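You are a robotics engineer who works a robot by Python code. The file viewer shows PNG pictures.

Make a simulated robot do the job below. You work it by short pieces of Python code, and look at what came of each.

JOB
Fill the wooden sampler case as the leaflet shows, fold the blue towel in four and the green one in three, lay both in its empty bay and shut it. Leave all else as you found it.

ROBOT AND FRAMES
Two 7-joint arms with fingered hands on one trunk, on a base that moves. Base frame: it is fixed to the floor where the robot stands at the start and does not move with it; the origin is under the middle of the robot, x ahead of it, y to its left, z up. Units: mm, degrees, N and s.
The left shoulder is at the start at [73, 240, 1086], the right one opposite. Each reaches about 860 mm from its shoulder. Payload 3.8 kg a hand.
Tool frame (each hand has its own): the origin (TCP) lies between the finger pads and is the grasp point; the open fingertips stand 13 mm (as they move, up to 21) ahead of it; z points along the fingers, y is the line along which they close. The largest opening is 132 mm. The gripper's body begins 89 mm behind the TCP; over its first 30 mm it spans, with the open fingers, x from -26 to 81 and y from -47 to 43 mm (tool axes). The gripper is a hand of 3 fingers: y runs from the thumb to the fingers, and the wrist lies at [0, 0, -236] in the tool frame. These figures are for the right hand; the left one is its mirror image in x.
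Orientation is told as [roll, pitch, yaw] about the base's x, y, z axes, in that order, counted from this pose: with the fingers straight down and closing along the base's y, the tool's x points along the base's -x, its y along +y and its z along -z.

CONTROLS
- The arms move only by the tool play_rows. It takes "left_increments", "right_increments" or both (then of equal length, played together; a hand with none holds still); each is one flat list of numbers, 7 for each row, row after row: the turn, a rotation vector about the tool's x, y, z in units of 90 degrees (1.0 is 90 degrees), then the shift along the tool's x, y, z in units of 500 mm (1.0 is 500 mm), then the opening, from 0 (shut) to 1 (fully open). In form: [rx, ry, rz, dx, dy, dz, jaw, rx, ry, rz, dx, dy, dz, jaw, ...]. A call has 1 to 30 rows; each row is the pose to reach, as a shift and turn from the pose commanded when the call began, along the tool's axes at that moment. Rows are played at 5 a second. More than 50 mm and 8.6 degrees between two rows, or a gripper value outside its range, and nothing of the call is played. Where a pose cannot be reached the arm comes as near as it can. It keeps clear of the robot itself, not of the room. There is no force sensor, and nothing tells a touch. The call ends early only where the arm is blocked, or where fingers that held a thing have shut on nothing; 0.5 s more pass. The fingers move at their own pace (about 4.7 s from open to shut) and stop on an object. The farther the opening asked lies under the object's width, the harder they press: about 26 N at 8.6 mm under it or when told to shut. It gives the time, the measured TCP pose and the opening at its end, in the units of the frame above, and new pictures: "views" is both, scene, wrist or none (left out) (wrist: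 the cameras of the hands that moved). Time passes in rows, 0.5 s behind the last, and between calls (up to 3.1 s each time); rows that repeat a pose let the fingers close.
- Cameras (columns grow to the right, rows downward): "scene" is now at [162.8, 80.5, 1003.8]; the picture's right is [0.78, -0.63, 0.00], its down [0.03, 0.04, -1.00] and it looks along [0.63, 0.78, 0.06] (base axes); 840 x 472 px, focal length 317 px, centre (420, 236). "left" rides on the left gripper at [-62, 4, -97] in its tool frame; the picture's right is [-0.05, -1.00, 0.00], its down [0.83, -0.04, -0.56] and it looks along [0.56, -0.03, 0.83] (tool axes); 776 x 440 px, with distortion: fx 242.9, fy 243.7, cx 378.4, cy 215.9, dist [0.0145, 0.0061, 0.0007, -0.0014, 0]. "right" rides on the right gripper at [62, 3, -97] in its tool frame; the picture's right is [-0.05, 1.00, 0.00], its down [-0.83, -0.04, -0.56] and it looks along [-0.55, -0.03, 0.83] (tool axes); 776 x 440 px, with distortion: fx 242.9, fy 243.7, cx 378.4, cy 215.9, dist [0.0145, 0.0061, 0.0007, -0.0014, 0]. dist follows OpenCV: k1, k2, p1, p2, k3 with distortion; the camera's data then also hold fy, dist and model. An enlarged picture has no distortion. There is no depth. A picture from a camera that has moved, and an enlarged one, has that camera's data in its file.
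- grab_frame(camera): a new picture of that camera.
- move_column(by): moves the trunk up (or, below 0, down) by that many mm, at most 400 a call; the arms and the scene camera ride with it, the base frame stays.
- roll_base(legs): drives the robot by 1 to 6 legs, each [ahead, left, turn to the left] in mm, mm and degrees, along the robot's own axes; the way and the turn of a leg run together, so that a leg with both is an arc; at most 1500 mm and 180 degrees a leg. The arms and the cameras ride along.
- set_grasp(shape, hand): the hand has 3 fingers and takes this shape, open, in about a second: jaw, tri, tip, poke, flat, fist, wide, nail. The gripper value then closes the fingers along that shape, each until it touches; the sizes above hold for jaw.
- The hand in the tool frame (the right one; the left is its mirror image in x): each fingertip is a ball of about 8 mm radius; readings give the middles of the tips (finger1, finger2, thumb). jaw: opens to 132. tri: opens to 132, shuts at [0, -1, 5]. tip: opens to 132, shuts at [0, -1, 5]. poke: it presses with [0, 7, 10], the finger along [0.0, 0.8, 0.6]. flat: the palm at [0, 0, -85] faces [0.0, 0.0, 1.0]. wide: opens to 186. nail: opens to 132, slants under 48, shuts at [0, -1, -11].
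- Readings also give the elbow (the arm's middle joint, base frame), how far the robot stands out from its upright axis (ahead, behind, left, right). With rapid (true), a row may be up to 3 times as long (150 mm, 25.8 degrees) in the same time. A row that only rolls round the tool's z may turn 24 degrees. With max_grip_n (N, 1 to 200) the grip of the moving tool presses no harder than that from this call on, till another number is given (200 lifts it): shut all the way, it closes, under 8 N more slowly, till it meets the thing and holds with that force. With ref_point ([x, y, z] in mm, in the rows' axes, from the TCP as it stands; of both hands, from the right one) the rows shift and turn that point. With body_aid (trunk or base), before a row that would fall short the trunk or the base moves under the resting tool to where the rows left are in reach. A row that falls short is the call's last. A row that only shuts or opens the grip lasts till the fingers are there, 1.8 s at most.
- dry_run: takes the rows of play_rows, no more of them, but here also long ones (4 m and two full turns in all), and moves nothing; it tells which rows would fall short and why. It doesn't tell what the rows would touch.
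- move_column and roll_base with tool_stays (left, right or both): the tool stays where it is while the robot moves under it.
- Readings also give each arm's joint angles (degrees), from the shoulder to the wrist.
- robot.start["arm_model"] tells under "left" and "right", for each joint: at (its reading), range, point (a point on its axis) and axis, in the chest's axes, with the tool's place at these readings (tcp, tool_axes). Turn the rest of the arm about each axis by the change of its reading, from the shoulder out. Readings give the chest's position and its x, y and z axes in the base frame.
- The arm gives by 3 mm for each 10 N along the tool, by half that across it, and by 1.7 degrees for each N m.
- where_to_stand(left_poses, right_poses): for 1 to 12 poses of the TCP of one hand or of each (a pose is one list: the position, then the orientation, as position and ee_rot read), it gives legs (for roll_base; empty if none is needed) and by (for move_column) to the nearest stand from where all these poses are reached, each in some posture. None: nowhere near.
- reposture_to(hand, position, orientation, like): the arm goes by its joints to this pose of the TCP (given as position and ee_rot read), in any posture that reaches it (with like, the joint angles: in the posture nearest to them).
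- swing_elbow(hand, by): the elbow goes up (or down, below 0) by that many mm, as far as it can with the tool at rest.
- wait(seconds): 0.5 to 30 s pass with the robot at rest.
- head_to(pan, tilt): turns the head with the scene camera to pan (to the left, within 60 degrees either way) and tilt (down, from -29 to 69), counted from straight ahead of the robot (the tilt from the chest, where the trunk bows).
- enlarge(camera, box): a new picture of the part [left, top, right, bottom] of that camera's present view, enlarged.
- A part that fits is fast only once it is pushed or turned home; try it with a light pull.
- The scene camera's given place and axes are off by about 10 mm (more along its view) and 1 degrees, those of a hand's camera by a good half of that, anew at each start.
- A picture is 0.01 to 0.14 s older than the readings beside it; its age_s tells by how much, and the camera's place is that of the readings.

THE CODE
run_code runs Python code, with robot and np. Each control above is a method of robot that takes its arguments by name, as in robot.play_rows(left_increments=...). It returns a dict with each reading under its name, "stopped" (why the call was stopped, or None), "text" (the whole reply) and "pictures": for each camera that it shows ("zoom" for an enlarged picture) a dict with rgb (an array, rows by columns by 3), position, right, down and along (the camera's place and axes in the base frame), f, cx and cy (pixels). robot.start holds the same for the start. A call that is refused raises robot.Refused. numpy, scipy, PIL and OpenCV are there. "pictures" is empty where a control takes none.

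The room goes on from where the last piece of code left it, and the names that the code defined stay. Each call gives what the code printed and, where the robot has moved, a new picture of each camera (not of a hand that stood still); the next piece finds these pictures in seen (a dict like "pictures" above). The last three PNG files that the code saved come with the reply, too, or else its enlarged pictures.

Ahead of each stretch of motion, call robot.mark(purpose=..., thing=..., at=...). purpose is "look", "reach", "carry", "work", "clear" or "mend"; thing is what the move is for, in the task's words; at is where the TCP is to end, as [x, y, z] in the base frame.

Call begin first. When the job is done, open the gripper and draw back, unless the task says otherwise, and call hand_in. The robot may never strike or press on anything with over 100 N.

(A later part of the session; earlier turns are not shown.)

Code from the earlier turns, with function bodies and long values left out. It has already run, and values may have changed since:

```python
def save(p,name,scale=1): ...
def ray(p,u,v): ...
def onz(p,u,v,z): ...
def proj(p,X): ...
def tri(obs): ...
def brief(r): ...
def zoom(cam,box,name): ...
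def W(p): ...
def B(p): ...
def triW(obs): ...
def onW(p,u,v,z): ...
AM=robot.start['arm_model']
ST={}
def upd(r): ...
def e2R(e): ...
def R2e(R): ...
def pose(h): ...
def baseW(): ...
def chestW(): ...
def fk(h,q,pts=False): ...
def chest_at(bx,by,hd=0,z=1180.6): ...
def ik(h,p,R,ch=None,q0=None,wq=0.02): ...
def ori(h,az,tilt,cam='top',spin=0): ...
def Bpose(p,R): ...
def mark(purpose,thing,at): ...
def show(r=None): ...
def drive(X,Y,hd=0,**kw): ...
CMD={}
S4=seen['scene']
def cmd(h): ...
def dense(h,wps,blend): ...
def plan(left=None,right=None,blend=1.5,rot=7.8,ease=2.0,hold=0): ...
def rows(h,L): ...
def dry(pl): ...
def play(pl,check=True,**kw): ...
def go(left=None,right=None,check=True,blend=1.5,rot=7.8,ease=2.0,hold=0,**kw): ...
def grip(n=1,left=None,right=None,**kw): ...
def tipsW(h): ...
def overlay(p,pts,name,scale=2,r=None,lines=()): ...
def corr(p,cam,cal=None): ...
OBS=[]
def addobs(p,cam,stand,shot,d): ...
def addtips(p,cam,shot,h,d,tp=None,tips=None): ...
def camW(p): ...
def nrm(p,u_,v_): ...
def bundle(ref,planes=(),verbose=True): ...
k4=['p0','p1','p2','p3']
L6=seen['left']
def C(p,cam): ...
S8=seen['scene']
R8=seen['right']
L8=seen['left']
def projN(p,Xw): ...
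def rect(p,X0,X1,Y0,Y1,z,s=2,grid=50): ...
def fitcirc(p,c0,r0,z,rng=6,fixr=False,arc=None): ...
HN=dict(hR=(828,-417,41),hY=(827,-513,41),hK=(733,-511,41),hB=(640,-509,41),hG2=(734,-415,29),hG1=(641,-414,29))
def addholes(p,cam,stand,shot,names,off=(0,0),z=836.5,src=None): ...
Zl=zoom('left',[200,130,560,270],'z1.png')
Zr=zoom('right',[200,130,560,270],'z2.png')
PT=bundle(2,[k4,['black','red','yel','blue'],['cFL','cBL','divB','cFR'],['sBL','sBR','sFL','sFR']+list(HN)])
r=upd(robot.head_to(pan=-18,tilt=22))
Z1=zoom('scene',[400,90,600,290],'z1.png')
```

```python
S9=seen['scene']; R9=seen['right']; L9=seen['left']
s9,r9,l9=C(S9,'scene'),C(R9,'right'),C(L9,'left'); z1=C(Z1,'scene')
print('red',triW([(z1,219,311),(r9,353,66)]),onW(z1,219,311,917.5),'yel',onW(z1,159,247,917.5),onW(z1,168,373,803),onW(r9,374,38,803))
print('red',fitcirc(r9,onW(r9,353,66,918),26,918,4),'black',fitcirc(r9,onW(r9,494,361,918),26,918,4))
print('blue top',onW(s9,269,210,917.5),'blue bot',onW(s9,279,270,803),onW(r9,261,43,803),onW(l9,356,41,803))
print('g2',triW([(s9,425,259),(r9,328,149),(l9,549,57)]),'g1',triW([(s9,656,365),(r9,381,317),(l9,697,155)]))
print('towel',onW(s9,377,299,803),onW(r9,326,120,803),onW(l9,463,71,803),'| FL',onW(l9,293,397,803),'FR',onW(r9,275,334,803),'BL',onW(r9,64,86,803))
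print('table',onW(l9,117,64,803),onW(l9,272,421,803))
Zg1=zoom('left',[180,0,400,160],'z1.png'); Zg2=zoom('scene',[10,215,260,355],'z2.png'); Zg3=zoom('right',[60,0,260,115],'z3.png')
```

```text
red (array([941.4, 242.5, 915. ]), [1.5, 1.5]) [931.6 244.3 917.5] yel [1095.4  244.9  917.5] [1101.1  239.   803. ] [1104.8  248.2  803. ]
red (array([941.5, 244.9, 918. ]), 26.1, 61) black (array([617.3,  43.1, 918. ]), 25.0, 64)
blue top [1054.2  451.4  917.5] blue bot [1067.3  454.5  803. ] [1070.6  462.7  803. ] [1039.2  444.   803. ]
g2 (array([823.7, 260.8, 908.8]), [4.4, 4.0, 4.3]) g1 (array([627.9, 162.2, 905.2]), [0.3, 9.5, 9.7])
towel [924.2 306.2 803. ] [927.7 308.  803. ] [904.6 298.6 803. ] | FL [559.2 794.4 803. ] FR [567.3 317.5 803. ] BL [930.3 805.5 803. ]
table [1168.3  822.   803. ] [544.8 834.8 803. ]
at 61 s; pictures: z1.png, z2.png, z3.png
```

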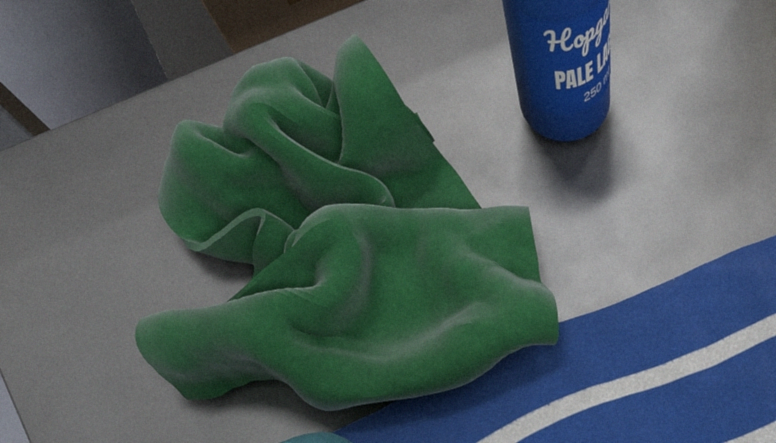

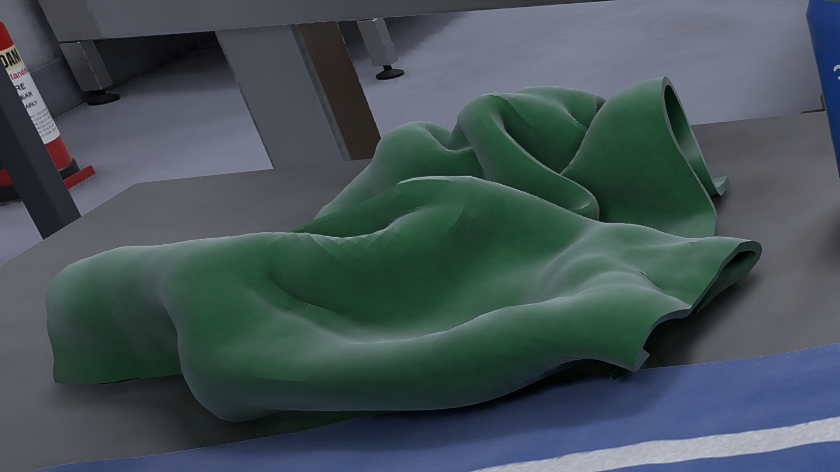

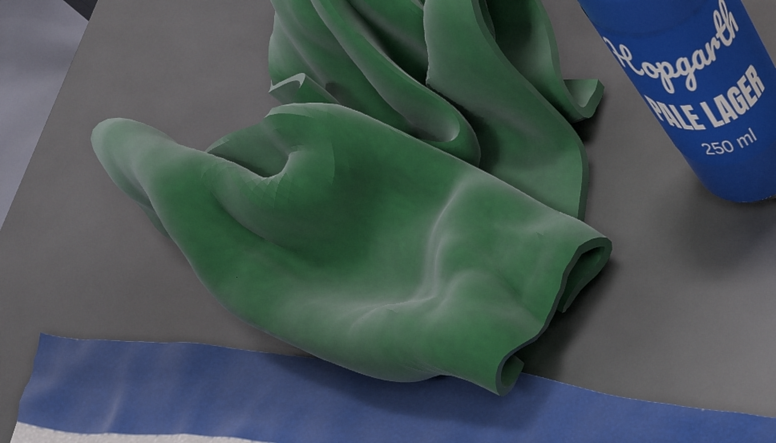

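```python
def ikall(h,p,R,ch=None,n=12):
    rs=np.random.RandomState(0); rg=np.array(AM[h]['range']); out=[]
    for i in range(n):
        q0=rg[:,0]+(rg[:,1]-rg[:,0])*rs.uniform(.2,.8,7); q,e,el=ik(h,p,R,ch,q0,0.002)
        if e<2: out.append((round(float(np.max(np.abs((q-rg.mean(1))/((rg[:,1]-rg[:,0])/2)))),2),q.round(),el.round()))
    return sorted(out,key=lambda x:x[0])
RL=ori('left',-35,45); gL=np.array([938,244,893.]); preL=gL-90*RL[:,2]+[0,0,10]
for o in ikall('left',preL,RL)[:5]: print(o)
print()
for o in ikall('left',*pose('left'))[:8]: print(o)
dry(plan(left=[(preL,RL,85)]))
```

```text
(0.66, array([ 67.,   7., -37.,  79.,  28., -73., 113.]), array([ 589.,  606., 1029.]))
(0.66, array([ 67.,   8., -38.,  79.,  29., -73., 114.]), array([ 591.,  609., 1032.]))
(0.66, array([ 67.,   8., -38.,  79.,  29., -73., 114.]), array([ 590.,  608., 1031.]))
(0.67, array([ 68.,   9., -40.,  79.,  30., -72., 115.]), array([ 593.,  611., 1035.]))
(0.67, array([ 68.,   8., -39.,  79.,  30., -72., 115.]), array([ 592.,  610., 1034.]))

(0.85, array([  64.,   74.,  -32.,  133., -105.,   76.,  -48.]), array([ 483.,  911., 1182.]))
(0.85, array([ 61.,  71., -28., 133.,  74., -80., 132.]), array([ 489.,  906., 1164.]))
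(0.85, array([ 61.,  71., -28., 133.,  74., -80., 131.]), array([ 489.,  906., 1163.]))
(0.85, array([ 61.,  70., -27., 133.,  74., -81., 131.]), array([ 490.,  905., 1159.]))
(0.85, array([  64.,   74.,  -33.,  133., -104.,   76.,  -47.]), array([ 483.,  911., 1183.]))
(0.85, array([ 61.,  70., -27., 133.,  74., -81., 131.]), array([ 490.,  905., 1160.]))
(0.85, array([  64.,   74.,  -33.,  133., -104.,   76.,  -47.]), array([ 483.,  911., 1183.]))
(0.85, array([ 60.,  70., -27., 133.,  74., -81., 131.]), array([ 490.,  905., 1158.]))
11 rows: left hand would fall short: row 4, 5, 6, 7, 8, 9, 10, 11 (row 4: joint 1, 2 at its end (1 is at the shoulder); short by 32.0 mm and 1.0 degrees; another posture of the arm reaches the last pose; with body_aid the robot looks for a place from which the rows are in reach)
at 61 s; pictures: scene
```

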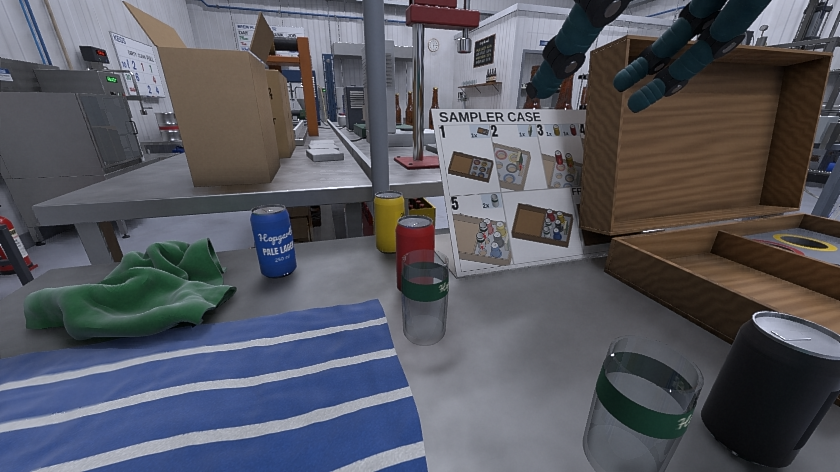

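```python
hiL=np.array([845,315,1040.])
q,e,el=ik('left',hiL,RL,None,[70,35,-50,100,-125,75,-60],0.05); print(q,e,el)
q0=np.array(ST['left_joint angles']); cp,cR=chestW()
for s in np.linspace(0,1,7):
    a,Rr,P=fk('left',q0+s*(q-q0),True); print(cp+cR@a,np.round((cR@Rr)[:,2],2).tolist(),cp+cR@P[3])
```

```text
[  79.1   25.8  -51.1   96.3 -134.1   75.4  -48.3] 0.0 [ 621.6  681.9 1114.9]
[ 727.4  574.  1089.2] [0.56, -0.32, -0.77] [ 408.9  844.5 1397.7]
[ 774.5  719.2 1158.1] [0.77, -0.16, -0.62] [ 341.2  914.1 1344.8]
[ 793.5  810.3 1148. ] [0.83, -0.1, -0.55] [ 326.5  955.6 1250.1]
[ 830.8  800.8 1087. ] [0.81, -0.16, -0.57] [ 373.7  954.8 1151.8]
[ 878.1  684.1 1035. ] [0.73, -0.3, -0.61] [ 464.4  904.6 1087.2]
[ 891.5  501.  1023.8] [0.62, -0.41, -0.67] [ 560.5  808.6 1076.7]
[ 845.  315. 1040.] [0.58, -0.41, -0.71] [ 621.6  681.9 1114.9]
at 61 s; pictures: none, as the robot has not moved
```

```python
mark('reach','the red can',gL)
r=upd(robot.swing_elbow(hand='left',by=-230)); show(r); CMD.pop('left',None)
r=go(left=[([835,330,1030],RL,85),(preL,RL,85,30)])
```

```text
left [ 728.3  573.9 1090.1] z [0.56, -0.32, -0.77] y [0.49, 0.87, -0.0] w 83.8 q [-62, 131, 82, 126, -96, 46, -46] elb [ 427.3  891.1 1320.9]
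right [ 722.4  168.1 1090.8] z [0.69, 0.13, -0.71] y [0.19, -0.98, -0.0] w 85.1 q [60, 90, -33, 144, 66, -74, 156] elb [ 442.9 -137.  1225.1]
base [291.6 399.2   1.7] chest [ 274.5  398.4 1181.1] t 62.2
12 rows: left hand would fall short: row 4, 5, 6, 7, 8, 9, 10, 11, 12 (row 4: joint 1, 2 at its end (1 is at the shoulder); short by 32.0 mm and 1.0 degrees; another posture of the arm reaches the last pose; with body_aid the robot looks for a place from which the rows are in reach)
NOT PLAYED
at 62 s; pictures: scene
```

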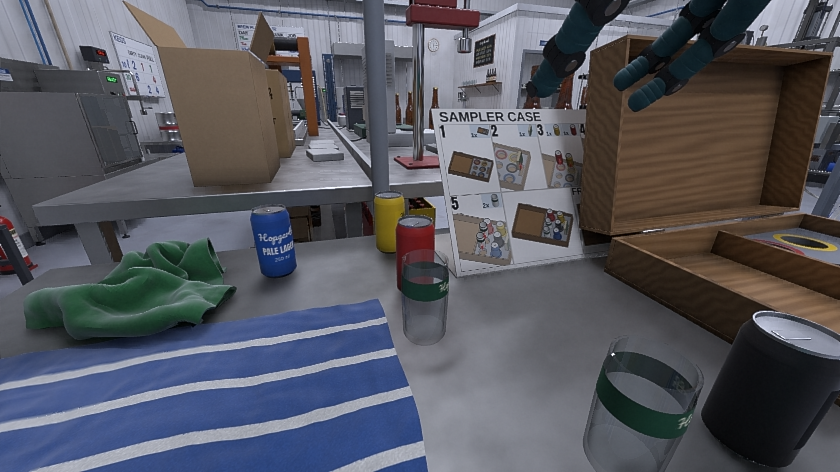

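```python
def repost(h,p,R,like=None):
    bp=Bpose(p,R); kw=dict(like=[float(x) for x in like]) if like is not None else {}
    r=upd(robot.reposture_to(hand=h,position=bp[:3],orientation=bp[3:],**kw)); CMD.pop(h,None); show(r); return r
hiL=np.array([835,350,1050.])
q,e,el=ik('left',hiL,RL,None,[75,30,-50,100,-130,75,-50],0.05); print(q,e,el)
try: r=repost('left',hiL,RL,q)
except robot.Refused as ex: print('refused',ex)
```

```text
[  78.    32.   -50.   102.8 -131.    76.4  -47.7] 0.0 [ 616.3  716.8 1120.6]
left [ 835.6  349.7 1049.8] z [0.58, -0.41, -0.71] y [0.57, 0.82, 0.0] w 83.8 q [78, 32, -51, 103, -131, 76, -47] elb [ 616.9  718.1 1124. ]
right [ 722.3  168.  1090.5] z [0.69, 0.13, -0.71] y [0.19, -0.98, -0.0] w 85.1 q [60, 90, -33, 144, 66, -74, 156] elb [ 442.9 -137.  1225.1]
base [291.5 399.1   1.7] chest [ 274.5  398.3 1181.1] t 67.5
at 68 s; pictures: scene, left
```

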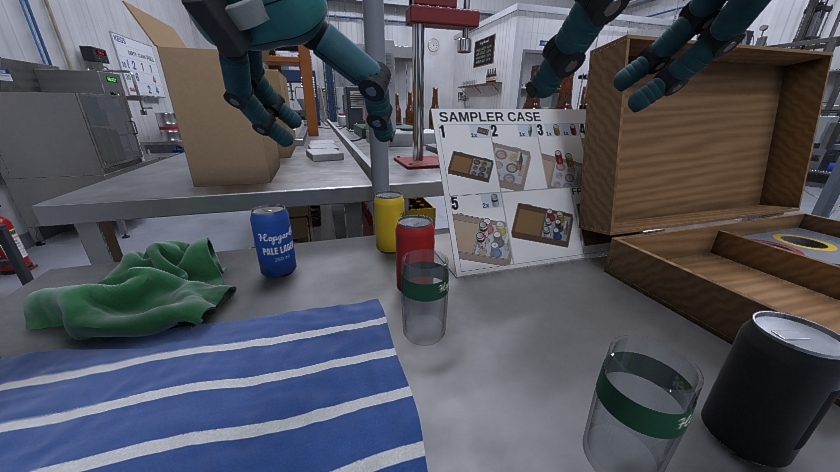

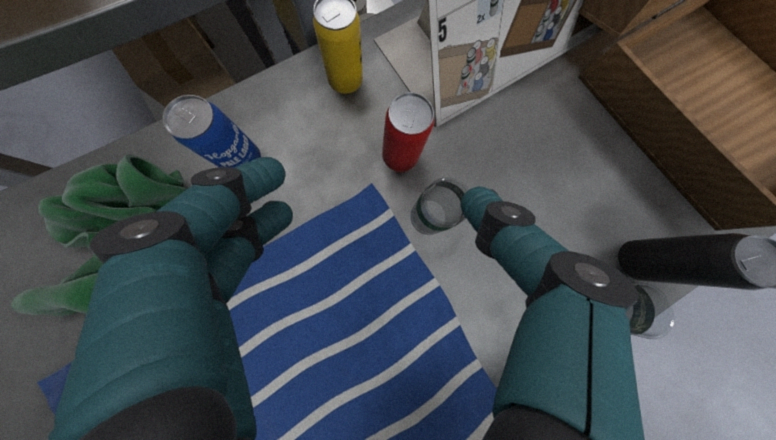

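```python
def cantop(p,cam,u_,v_,r0=25.5,z0=917.5):
    pc=C(p,cam); c_,rr,k=fitcirc(pc,onW(pc,u_,v_,z0),r0,z0,4); print('top',c_,'r',rr,'n',k); return c_
L10=seen['left']
cR_=cantop(L10,'left',410,114); cY_=cantop(L10,'left',335,13); cB_=cantop(L10,'left',188,117)
print('bottom red',onW(C(L10,'left'),401,156,803),'yel',onW(C(L10,'left'),345,81,803))
gL=np.array([cR_[0],cR_[1],893.]); preL=gL-62*RL[:,2]+[0,0,8]
r=go(left=[(preL,RL,85,30)])
```

```text
top [927.9 238.4 917.5] r 25.3 n 63
top [1091.   238.8  917.5] r 26.2 n 45
top [1053.4  446.5  917.5] r 25.8 n 72
bottom red [927.7 235.5 803. ] yel [1089.7  239.7  803. ]
7 rows: every row is in reach
left [891.6 264.2 944.5] z [0.58, -0.41, -0.71] y [0.57, 0.82, -0.0] w 83.8 q [78, 15, -59, 74, -139, 60, -51] elb [ 616.5  624.6 1087.9]
right [ 722.3  168.2 1090.5] z [0.69, 0.13, -0.71] y [0.19, -0.98, -0.0] w 85.1 q [60, 90, -33, 144, 66, -74, 156] elb [ 442.9 -137.  1225.1]
base [291.5 399.1   1.7] chest [ 274.4  398.5 1181.1] t 69.4
at 69 s; pictures: scene, left
```

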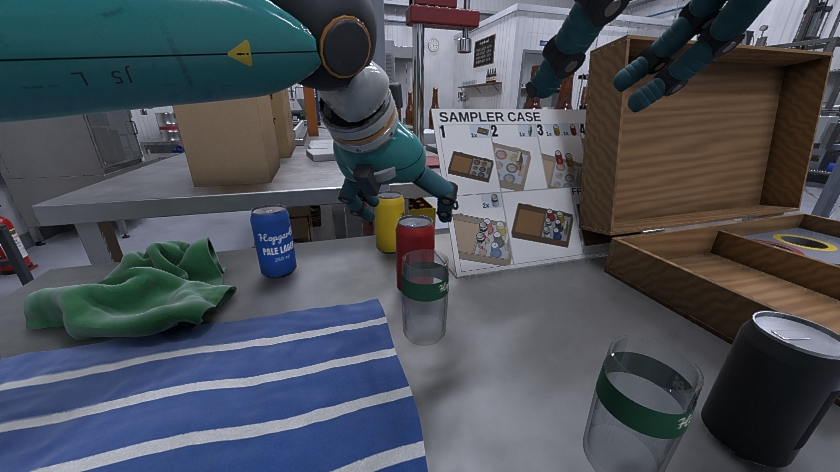

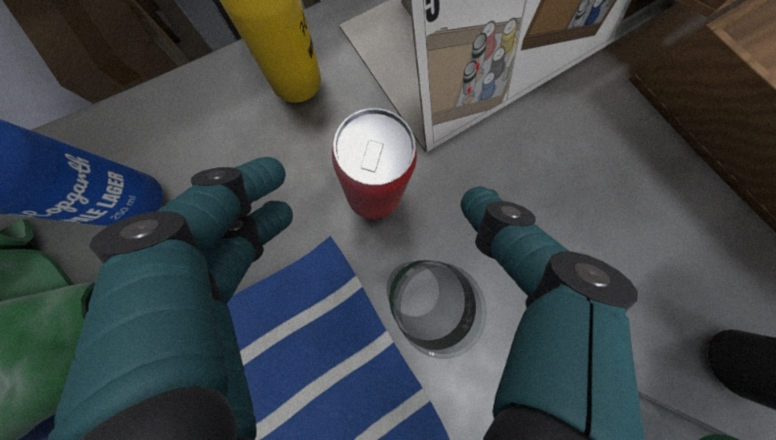

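```python
L11=seen['left']; c2=cantop(L11,'left',374,147)
def fdir(R): f=R[:,2].copy(); f[2]=0; return f/np.linalg.norm(f)
gL=np.array([c2[0],c2[1],895.])-3.5*fdir(RL)
r=go(left=[(gL,RL,74,18)])
r=grip(2,left=40,max_grip_n=22)
```

```text
top [926.4 240.2 917.5] r 23.9 n 52
6 rows: every row is in reach
left [922.6 242.7 895.4] z [0.58, -0.41, -0.71] y [0.57, 0.82, -0.0] w 73.6 q [79, 7, -61, 56, -138, 49, -57] elb [ 608.9  579.3 1079. ]
right [ 722.3  168.2 1090.4] z [0.69, 0.13, -0.71] y [0.19, -0.98, -0.0] w 85.1 q [60, 90, -33, 144, 66, -74, 156] elb [ 442.9 -137.  1225.1]
base [291.5 399.1   1.7] chest [ 274.4  398.5 1181.1] t 71.0
{'left': (50.5, [[-11.5, 34.5, 4.4], [12.1, 33.4, 4.7], [-0.4, -33.1, 2.3]])}
at 72 s; pictures: scene, left
```

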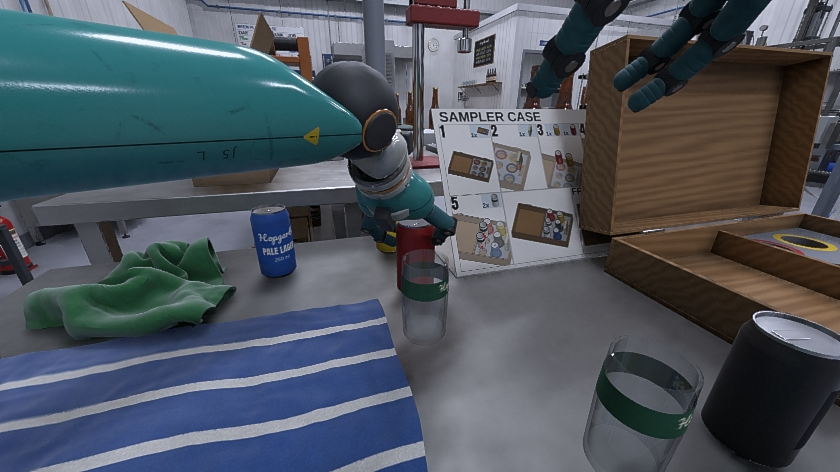

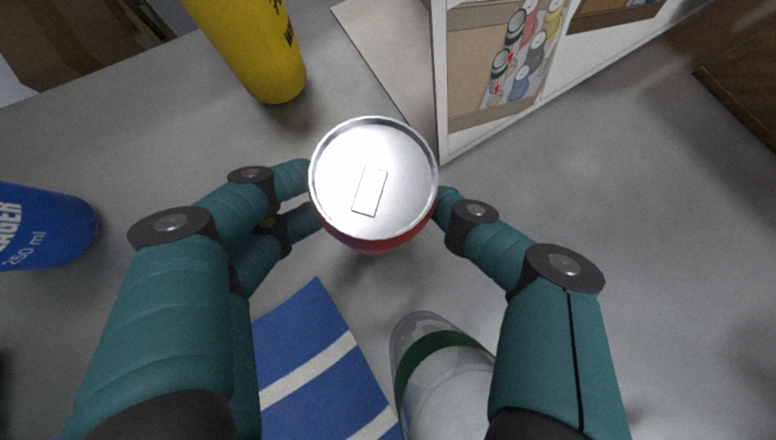

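```python
L12=seen['left']; GL12=pose('left')
print('leaflet BL',onW(C(L11,'left'),427,151,805),onW(C(L12,'left'),441,166,805),'stand',onW(C(L12,'left'),331,9,805))
print('leaflet TL',triW([(s9,431.5,111),(C(S4,'scene'),386,85)]))
RR=ori('right',-12,50); gR=np.array([1092,242,895.]); preR=gR-95*RR[:,2]+[0,0,25]
for p_ in(preR,gR): print(ik('right',p_,RR))
b=baseW(); carryL=np.array([b[0]+500,b[1]+190,1040])
mark('reach','the yellow can',gR)
pl=plan(left=[(gL+[-5,8,70],RL,None,22),([860,400,1035],RL,None,38),(carryL,ori('left',-25,45),None,35),(carryL,None,None)],
        right=[([730,168,1090],None,85),([800,170,1070],ori('right',5,47),85),([900,225,1050],ori('right',-6,50),82),(preR,RR,80,30)])
r=play(pl); show(r)
```

```text
leaflet BL [938.1 159.8 805. ] [937.1 159.8 805. ] stand [1131.7  156.6  805. ]
leaflet TL (array([1112. ,  156.7, 1067.4]), [1.3, 1.3])
(array([ 71.9,  29.2, -44.5,  69.9,  20. , -74.9, 149.7]), 0.0, array([ 622. ,   99.9, 1085.2]))
(array([ 82. ,  14.2, -56.6,  19.8,  30.3, -42. , 143.6]), 0.2, array([ 633.1,  200.4, 1109.1]))
21 rows: every row is in reach
left [ 790.7  589.3 1040.5] z [0.64, -0.3, -0.71] y [0.42, 0.91, -0.0] w 50.2 q [58, 70, -38, 126, -119, 67, -49] elb [ 483.6  907.3 1144.9]
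right [1020.6  257.   981.7] z [0.75, -0.16, -0.64] y [-0.21, -0.98, 0.0] w 81.2 q [76, 33, -54, 70, 26, -73, 155] elb [ 627.5   89.1 1110. ]
base [291.5 399.1   1.7] chest [ 274.6  398.4 1181. ] t 76.8
at 77 s; pictures: scene, right, left
```

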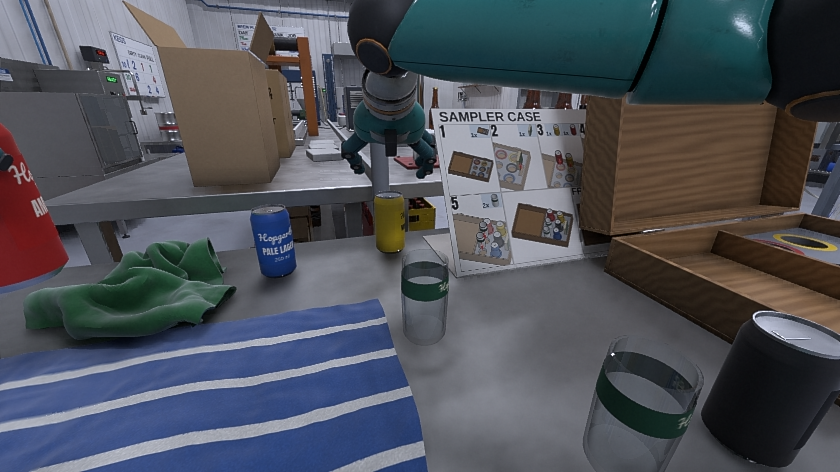

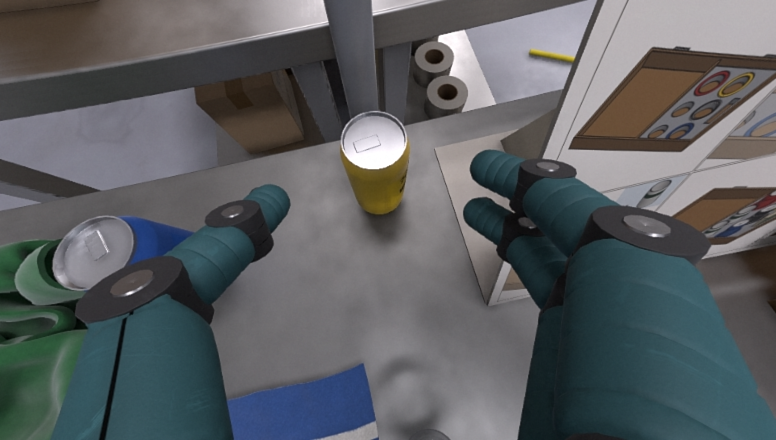

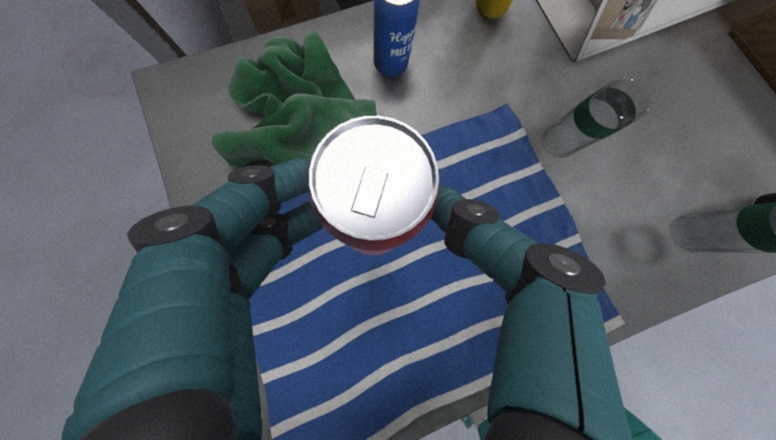

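```python
R13=seen['right']; c3=cantop(R13,'right',373,140); print('bottom',onW(C(R13,'right'),381,193,803))
RR=ori('right',-12,52)
gR=np.array([c3[0],c3[1],895.])-4*fdir(RR)
r=go(right=[(gR-35*RR[:,2]+[0,0,3],RR,76,25),(gR,RR,72,15)])
if r: r=grip(2,right=40,max_grip_n=22)
```

```text
top [1094.3  246.1  917.5] r 25.8 n 53
bottom [1093.6  245.   803. ]
8 rows: every row is in reach
left [ 790.8  589.4 1040.2] z [0.64, -0.3, -0.71] y [0.42, 0.91, -0.0] w 50.2 q [58, 70, -38, 126, -119, 67, -49] elb [ 483.6  907.3 1144.9]
right [1090.3  246.9  894.9] z [0.77, -0.16, -0.62] y [-0.21, -0.98, 0.0] w 73.6 q [80, 15, -54, 26, 23, -44, 148] elb [ 631.6  189.8 1098.9]
base [291.5 399.1   1.7] chest [ 274.8  398.5 1181. ] t 78.7
{'right': (51.8, [[11.9, 33.9, 4.8], [-11.8, 34.6, 5.2], [-0.1, -33.7, 3.2]])}
at 80 s; pictures: scene, right
```

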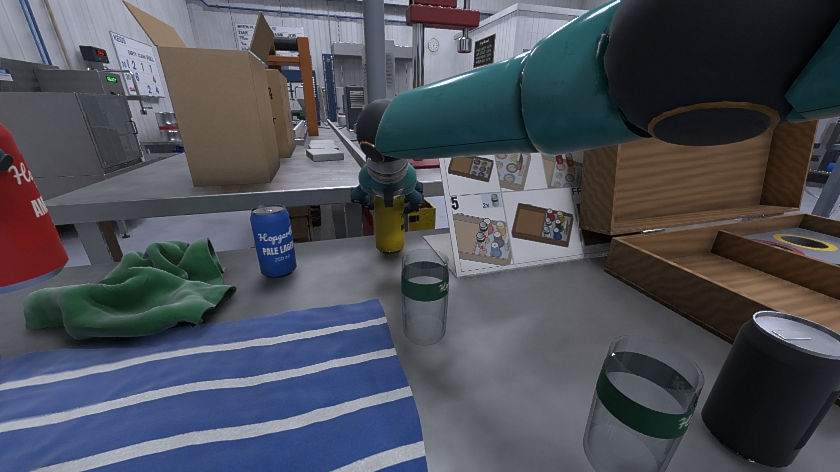

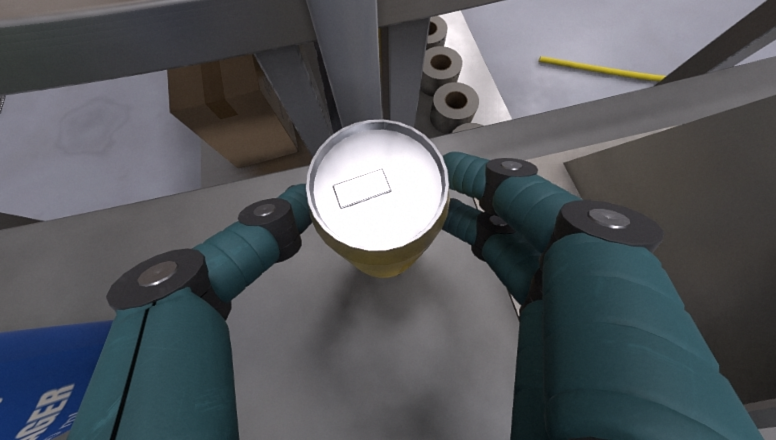

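```python
R14=seen['right']; GR14=pose('right')
mark('carry','the red and yellow cans',[825,-417,900])
b=baseW(); carryR=np.array([b[0]+500,b[1]-190,1040])
r=go(right=[(gR+[-15,3,45],RR,None,20),([960,245,1030],ori('right',-3,52),None,38),(carryR,ori('right',22,52),None,38)])
if r and not r.get('stopped'):
    r=drive(285,-455); r=upd(robot.head_to(pan=0,tilt=30)); show(r)
```

```text
13 rows: every row is in reach
left [ 790.8  589.6 1040.1] z [0.64, -0.3, -0.71] y [0.42, 0.91, -0.0] w 50.2 q [58, 70, -38, 126, -119, 67, -49] elb [ 483.6  907.3 1144.9]
right [ 791.3  209.  1039.8] z [0.73, 0.3, -0.62] y [0.38, -0.93, -0.0] w 51.8 q [54, 78, -41, 133, 48, -60, 145] elb [ 476.  -122.8 1163. ]
base [291.6 399.2   1.7] chest [ 274.5  398.6 1181. ] t 83.1
left [ 788.4 -285.7 1040.4] z [0.63, -0.31, -0.71] y [0.44, 0.9, -0.0] w 49.8 q [58, 70, -38, 126, -119, 67, -49] elb [ 485.8   36.2 1144.8]
right [ 783.7 -666.  1039.6] z [0.73, 0.29, -0.62] y [0.36, -0.93, -0.0] w 51.5 q [54, 78, -41, 133, 48, -60, 145] elb [ 464.1 -993.2 1161.9]
base [ 282.5 -467.5    0.8] chest [ 269.6 -469.7 1181.3] t 92.0
at 92 s; pictures: scene, right, left
```

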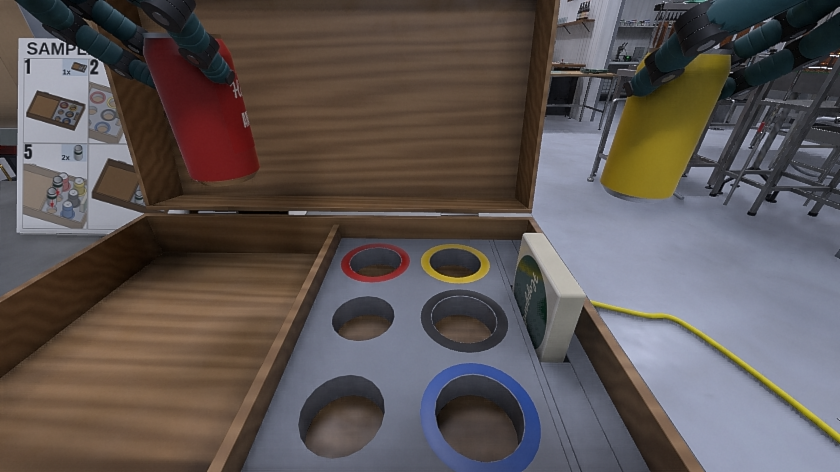

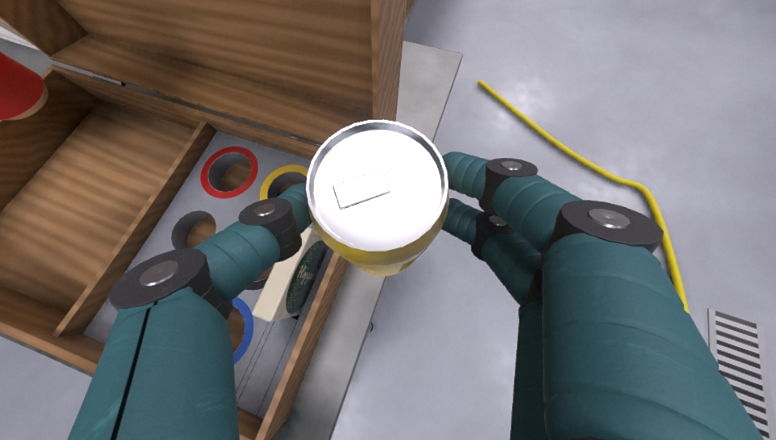

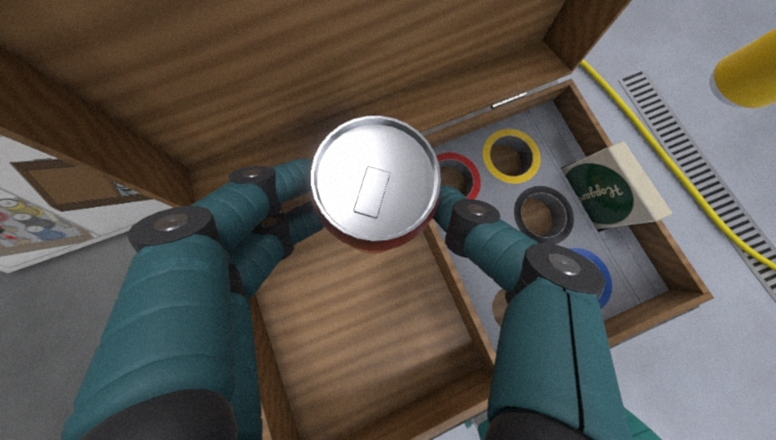

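```python
S15=seen['scene']; R15=seen['right']; L15=seen['left']
HM={k:PT[k].copy() for k in HN}
def holes(p,cam,pix):
    pc=C(p,cam); o={}
    for n,(u_,v_) in pix.items():
        c_,rr,k=fitcirc(pc,onW(pc,u_,v_,836.5),HN[n][2],836.5); print(cam,n,c_,'d',(c_-HM[n])[:2],rr,k); o[n]=c_
    return o
hs=holes(S15,'scene',dict(hR=(375,262),hY=(455,262),hK=(464,319),hG2=(363,318),hG1=(342,413)))
hl=holes(L15,'left',dict(hY=(512,156),hK=(544,215))); hr=holes(R15,'right',dict(hR=(229,172)))
def cyl(top,ax,r_,h_,n=40):
    a=np.cross(ax,[1,0,0.]);a/=np.linalg.norm(a);b_=np.cross(ax,a); t=np.linspace(0,2*np.pi,n)[:,None]
    ring=r_*(np.cos(t)*a+np.sin(t)*b_); return top-h_*ax+ring
def canlines(top,ax): return [cyl(top,ax,24,0),cyl(top,ax,28,10),cyl(top,ax,28,107),cyl(top,ax,24,115)]
def inhand(p,cam,G,u_,v_,z0=917.5,r0=24):
    c_=cantop(p,cam,u_,v_,r0,z0); return G[1].T@(c_-G[0]),G[1].T@np.array([0,0,1.])
IH={'left':inhand(L12,'left',GL12,373,178),'right':inhand(R14,'right',GR14,377,185)}
def held(h): 
    p,R=pose(h); return p+R@IH[h][0],R@IH[h][1]
print(IH,held('left'),held('right'))
Za=zoom('scene',[100,10,400,200],'z1.png'); Zb=zoom('scene',[540,30,840,210],'z2.png')
overlay(C(Za,'scene'),tipsW('left'),'z1.png',1,8,canlines(*held('left'))); overlay(C(Zb,'scene'),tipsW('right'),'z2.png',1,8,canlines(*held('right')))
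```

```text
scene hR [ 828.6 -413.2  836.5] d [3.1 3.9] 40.9 72
scene hY [ 827.6 -508.9  836.5] d [3.1 3.2] 41.4 71
scene hK [ 734.2 -507.4  836.5] d [1.9 3.4] 41.0 72
scene hG2 [ 735.  -412.2  836.5] d [1.5 3.6] 29.1 72
scene hG1 [ 642.5 -411.   836.5] d [1.4 3.3] 29.1 72
left hY [ 818.9 -515.9  836.5] d [-5.6 -3.8] 41.1 72
left hK [ 726.7 -513.6  836.5] d [-5.6 -2.8] 40.5 61
right hR [ 832.3 -411.1  836.5] d [6.8 6. ] 41.3 72
top [927.5 239.8 917.5] r 25.4 n 60
top [1090.1  246.3  917.5] r 24.6 n 61
{'left': (array([-20.1,   0.5, -12.1]), array([-0.7, -0. , -0.7])), 'right': (array([ 17.6,   0.7, -14.2]), array([ 0.8,  0. , -0.6]))} (array([ 793.8, -287.7, 1063.2]), array([ 0., -0.,  1.])) (array([ 783.7, -666.7, 1062.2]), array([-0., -0.,  1.]))
at 92 s; pictures: z1.png, z2.png
```

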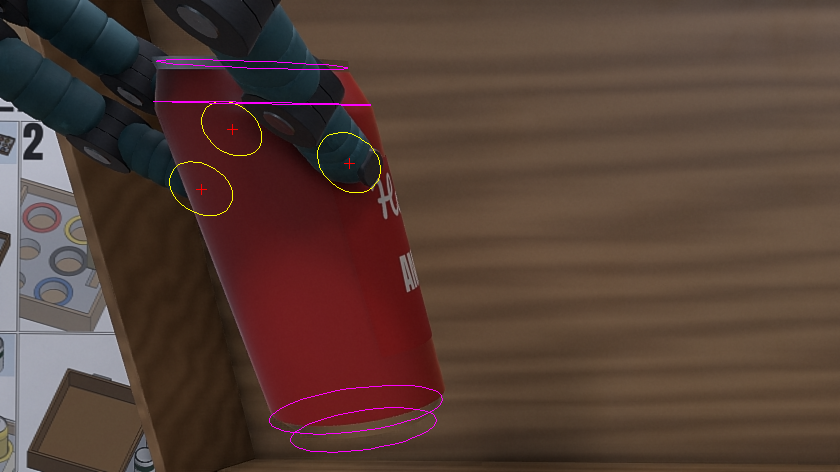

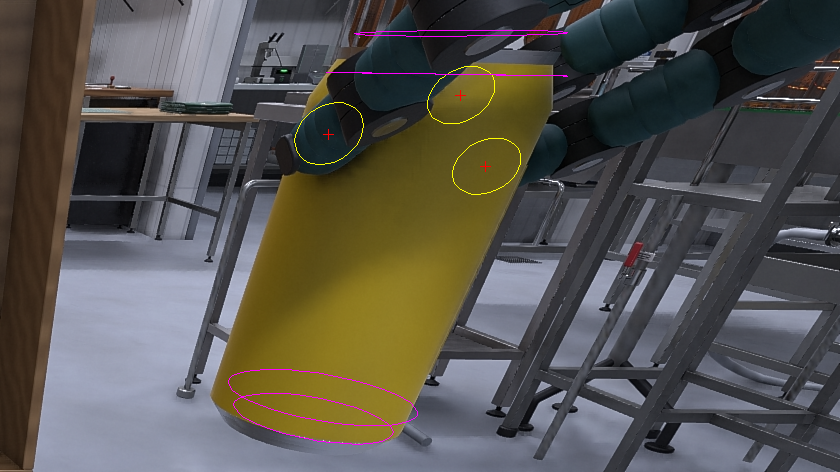

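```python
def tcp_for(h,R,xy,zb,hgt=115):
    top=np.array([xy[0],xy[1],zb+hgt]); return top-R@IH[h][0]
RL=ori('left',-25,45)
tR=HM['hR'][:2]+[-4.6,-3.2]
mark('carry','the red can',tcp_for('left',RL,tR,809))
r=go(left=[(tcp_for('left',RL,tR,915),RL,None,35),(tcp_for('left',RL,tR,848),RL,None,20)])
S16=seen['scene']
Za=zoom('scene',[300,190,460,290],'z1.png')
```

```text
10 rows: every row is in reach
left [ 815.1 -418.6  939.9] z [0.64, -0.3, -0.71] y [0.42, 0.91, -0.0] w 49.8 q [61, 44, -54, 115, -145, 71, -37] elb [ 560.3  -70.8 1064. ]
right [ 783.7 -665.8 1039.7] z [0.73, 0.29, -0.62] y [0.36, -0.93, -0.0] w 51.5 q [54, 78, -41, 133, 48, -60, 145] elb [ 464.1 -993.2 1163.1]
base [ 282.5 -467.5    0.8] chest [ 269.6 -469.7 1181.3] t 94.3
at 94 s; pictures: scene, left, z1.png
```

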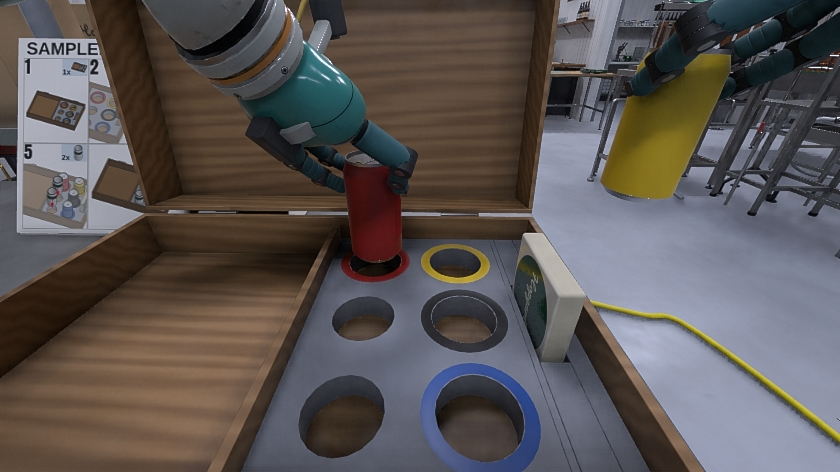

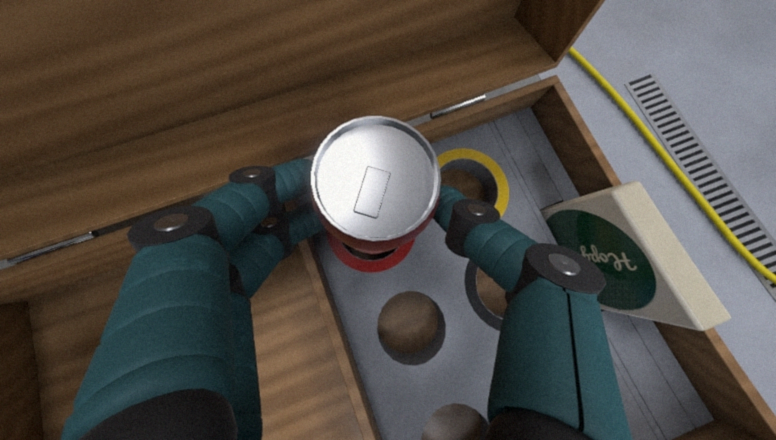

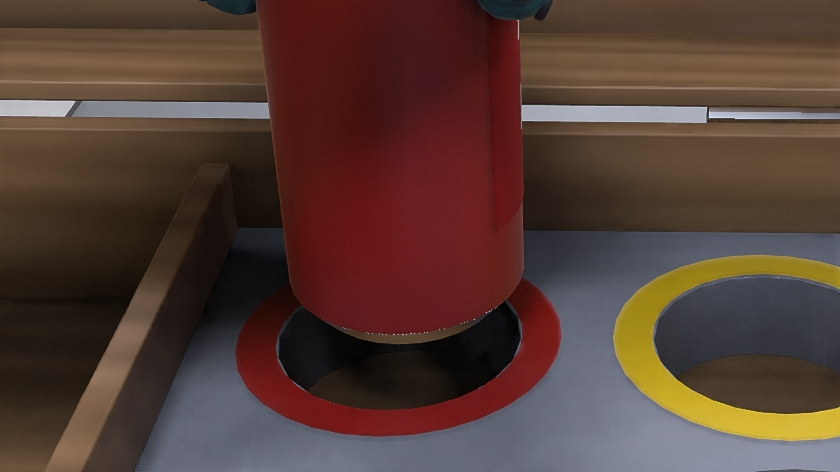

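```python
L16=seen['left']; l16=C(L16,'left'); za=C(Za,'scene')
print(fitcirc(za,hs['hR'],31,836.5,3,arc=(100,260)),fitcirc(za,hs['hR'],41,836.5,3,arc=(70,290)))
hl=holes(L16,'left',dict(hG2=(411,328)))
print('ring R',fitcirc(l16,[821,-420],41,836.5,6,True,arc=(110,200)),'ring Y',fitcirc(l16,[820,-515],41,836.5,6,True,arc=(-110,20)))
top,ax=held('left'); print('model',top,top-108*ax)
for z in(853,856,859):
    a,b_=onW(za,289,280,z),onW(za,523,270,z); print(z,(a+b_)/2,np.linalg.norm(a-b_),onW(za,395,334,z))
Zb=zoom('left',[290,190,470,300],'z2.png')
overlay(C(Zb,'left'),[],'z2.png',1,None,canlines(top,ax)[2:])
overlay(za,[],'z1.png',1,None,canlines(top+[8,6,0],ax)[2:])
```

```text
(array([ 827.3, -413.8,  836.5]), 30.6, 50) (array([ 827.7, -413.7,  836.5]), 41.0, 50)
left hG2 [ 728.3 -418.1  836.5] d [-5.2 -2.3] 28.8 72
ring R (array([ 820.4, -420.2,  836.5]), 41.0, 50) ring Y (array([ 818.2, -515.7,  836.5]), 41.0, 48)
model [ 820.5 -420.5  962.7] [ 820.1 -420.6  854.7]
853 [ 830.4 -416.2  853. ] 58.32863085253302 [ 804.2 -416.2  853. ]
856 [ 825.6 -416.9  856. ] 57.45183075647206 [ 799.8 -416.9  856. ]
859 [ 820.8 -417.6  859. ] 56.575030660411166 [ 795.3 -417.6  859. ]
at 94 s; pictures: z2.png, z1.png
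```

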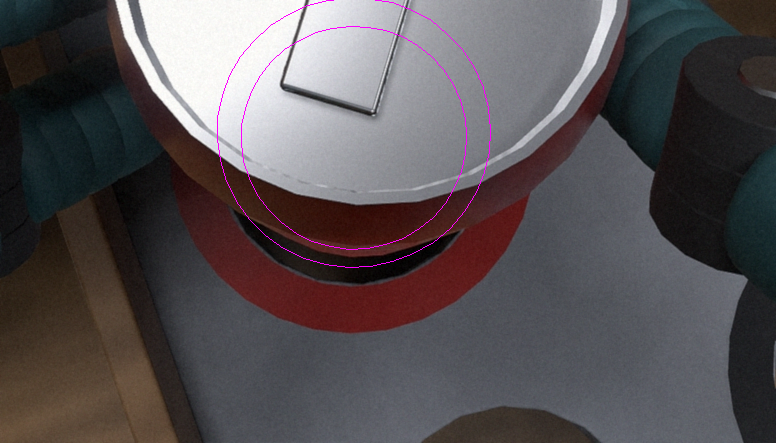

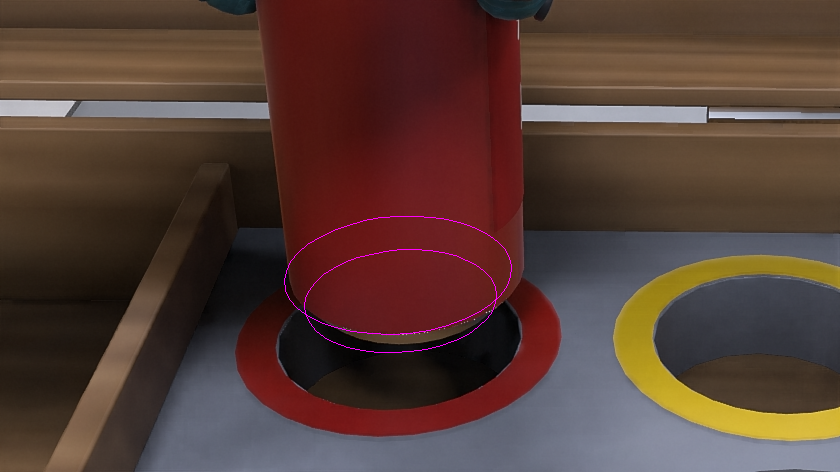

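```python
p0_=cmd('left')[0]+[0,2.7,0]
r=go(left=[(p0_+[0,0,-3],None,None,5),(p0_+[0,0,-38],None,None,9)],blend=0.3,ease=1)
Za=zoom('scene',[300,160,500,290],'z1.png')
```

```text
6 rows: every row is in reach
left [ 815.6 -415.5  902.6] z [0.64, -0.3, -0.71] y [0.42, 0.91, -0.0] w 49.8 q [58, 43, -56, 112, -149, 67, -37] elb [ 549.3  -69.3 1045.1]
right [ 783.6 -665.8 1039.7] z [0.73, 0.29, -0.62] y [0.36, -0.93, -0.0] w 51.5 q [54, 78, -41, 133, 48, -60, 145] elb [ 464.1 -993.2 1163.1]
base [ 282.5 -467.5    0.8] chest [ 269.4 -469.6 1181.3] t 95.8
at 96 s; pictures: scene, left, z1.png
```

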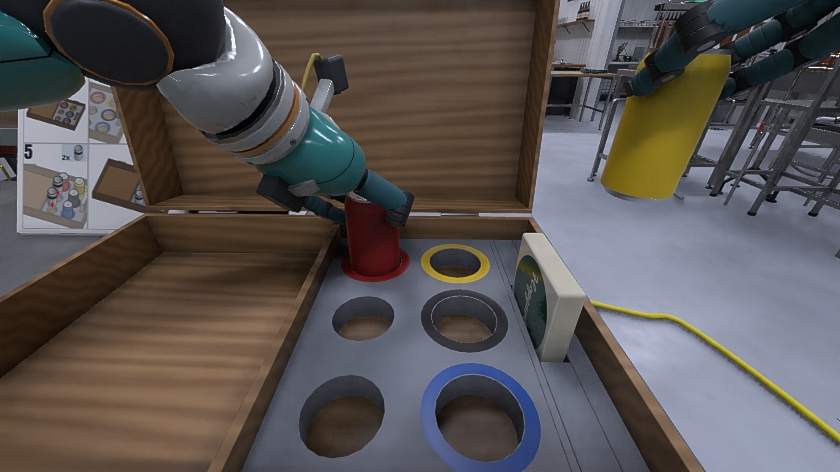

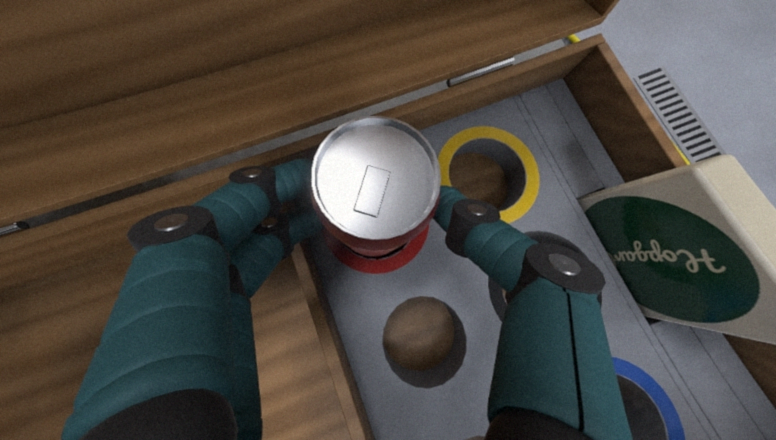

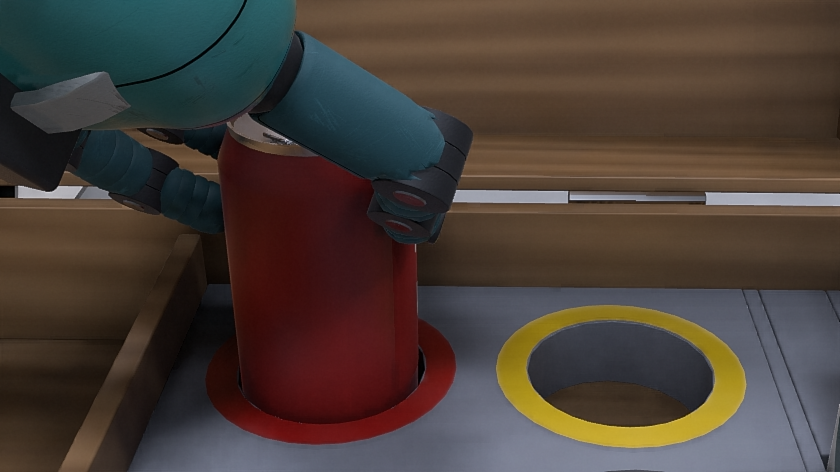

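```python
mark('clear','the red can',[750,-280,1050])
r=grip(1,left=72)
RR=ori('right',22,52); tY=HM['hY'][:2]+[6.0,4.8]
pL,RLc=cmd('left'); pR,_=cmd('right'); b=baseW()
restL=np.array([b[0]+470,b[1]+200,1060])
mark('carry','the yellow can',tcp_for('right',RR,tY,809))
r=go(left=[(pL-55*RLc[:,2]+[0,0,12],None,74,25),(restL,RLc,82,35),(restL,None,82),(restL,None,82)],
     right=[(pR+[3,10,0],None,None),(pR+[25,90,-10],RR,None,35),(tcp_for('right',RR,tY,915),RR,None,35),(tcp_for('right',RR,tY,847),RR,None,20)])
Za=zoom('scene',[380,190,540,290],'z1.png')
```

```text
{'left': (71.0, [[-11.6, 43.7, 5.0], [11.5, 43.8, 4.8], [-0.2, -45.4, 3.9]])}
16 rows: every row is in reach
left [ 752.3 -267.6 1060.1] z [0.64, -0.3, -0.71] y [0.42, 0.91, 0.0] w 80.9 q [56, 78, -34, 133, -115, 66, -45] elb [ 454.9   57.7 1173. ]
right [ 830.3 -506.9  939.3] z [0.73, 0.3, -0.62] y [0.37, -0.93, -0.0] w 51.2 q [60, 43, -58, 115, 24, -69, 151] elb [ 566.2 -860.1 1056. ]
base [ 282.5 -467.5    0.8] chest [ 269.3 -469.6 1181.4] t 100.5
at 101 s; pictures: scene, right, left, z1.png
```

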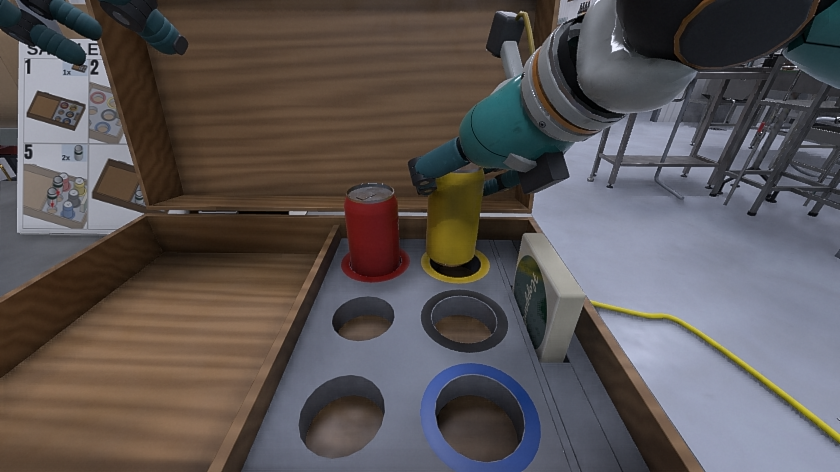

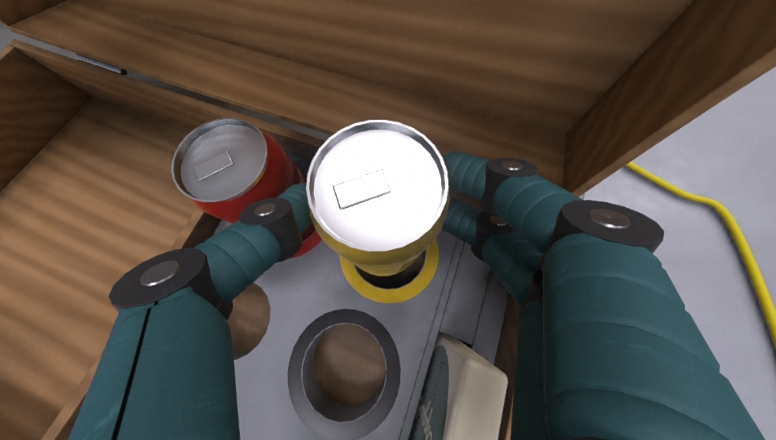

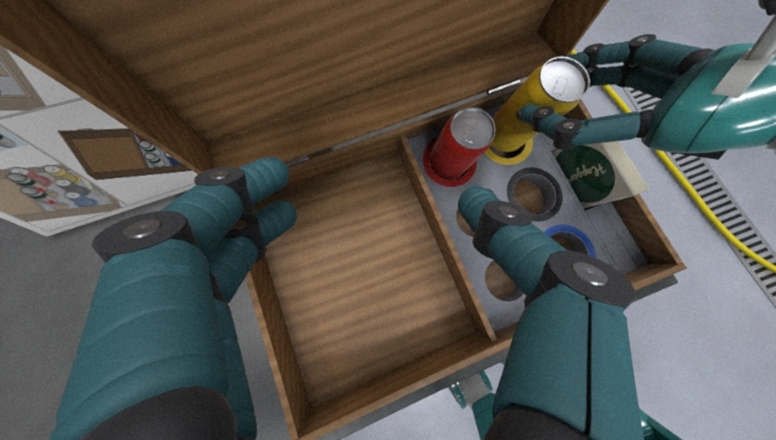

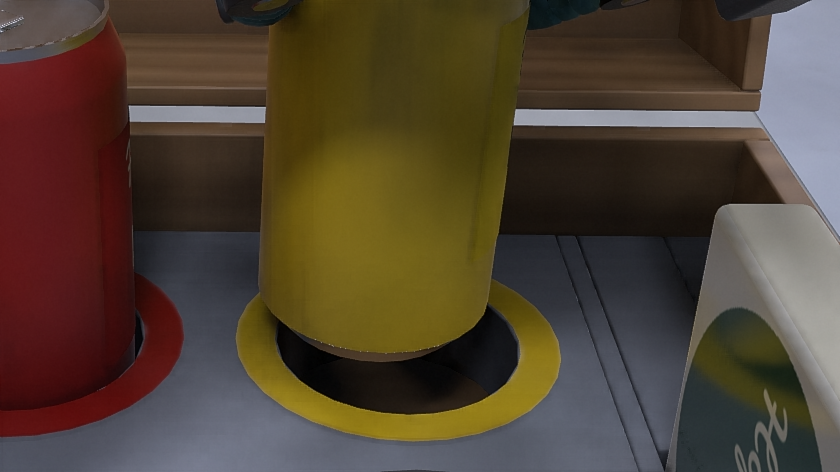

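```python
za=C(Za,'scene'); R17=seen['right']; L17=seen['left']; r17=C(R17,'right')
print('hole',fitcirc(za,hs['hY'],41,836.5,3,arc=(70,290)))
for z in(849,852,855):
    a,b_=onW(za,259,292,z),onW(za,490,298,z); print(z,(a+b_)/2,np.linalg.norm(a-b_),onW(za,375,352,z))
print('r ring',fitcirc(r17,[831,-507],41,836.5,6,True,arc=(140,280))); holes(R17,'right',dict(hK=(344,372)))
top,ax=held('right'); print('model',top,top-108*ax)
Zb=zoom('right',[300,200,480,310],'z2.png'); overlay(C(Zb,'right'),[],'z2.png',1,None,canlines(top,ax)[2:])
Zc=zoom('left',[450,80,600,180],'z3.png')
```

```text
hole (array([ 826.4, -509.2,  836.5]), 41.0, 50)
849 [ 828. -503.  849.] 58.07919180882652 [ 803.  -500.8  849. ]
852 [ 823.3 -502.4  852. ] 57.22414230738216 [ 798.7 -500.2  852. ]
855 [ 818.7 -501.8  855. ] 56.369092805937626 [ 794.4 -499.7  855. ]
r ring (array([ 828.5, -510.3,  836.5]), 41.0, 50)
right hK [ 736.1 -508.6  836.5] d [3.8 2.2] 41.0 60
model [ 830.3 -507.7  961.9] [ 830.4 -507.   853.9]
at 101 s; pictures: z2.png, z3.png
```

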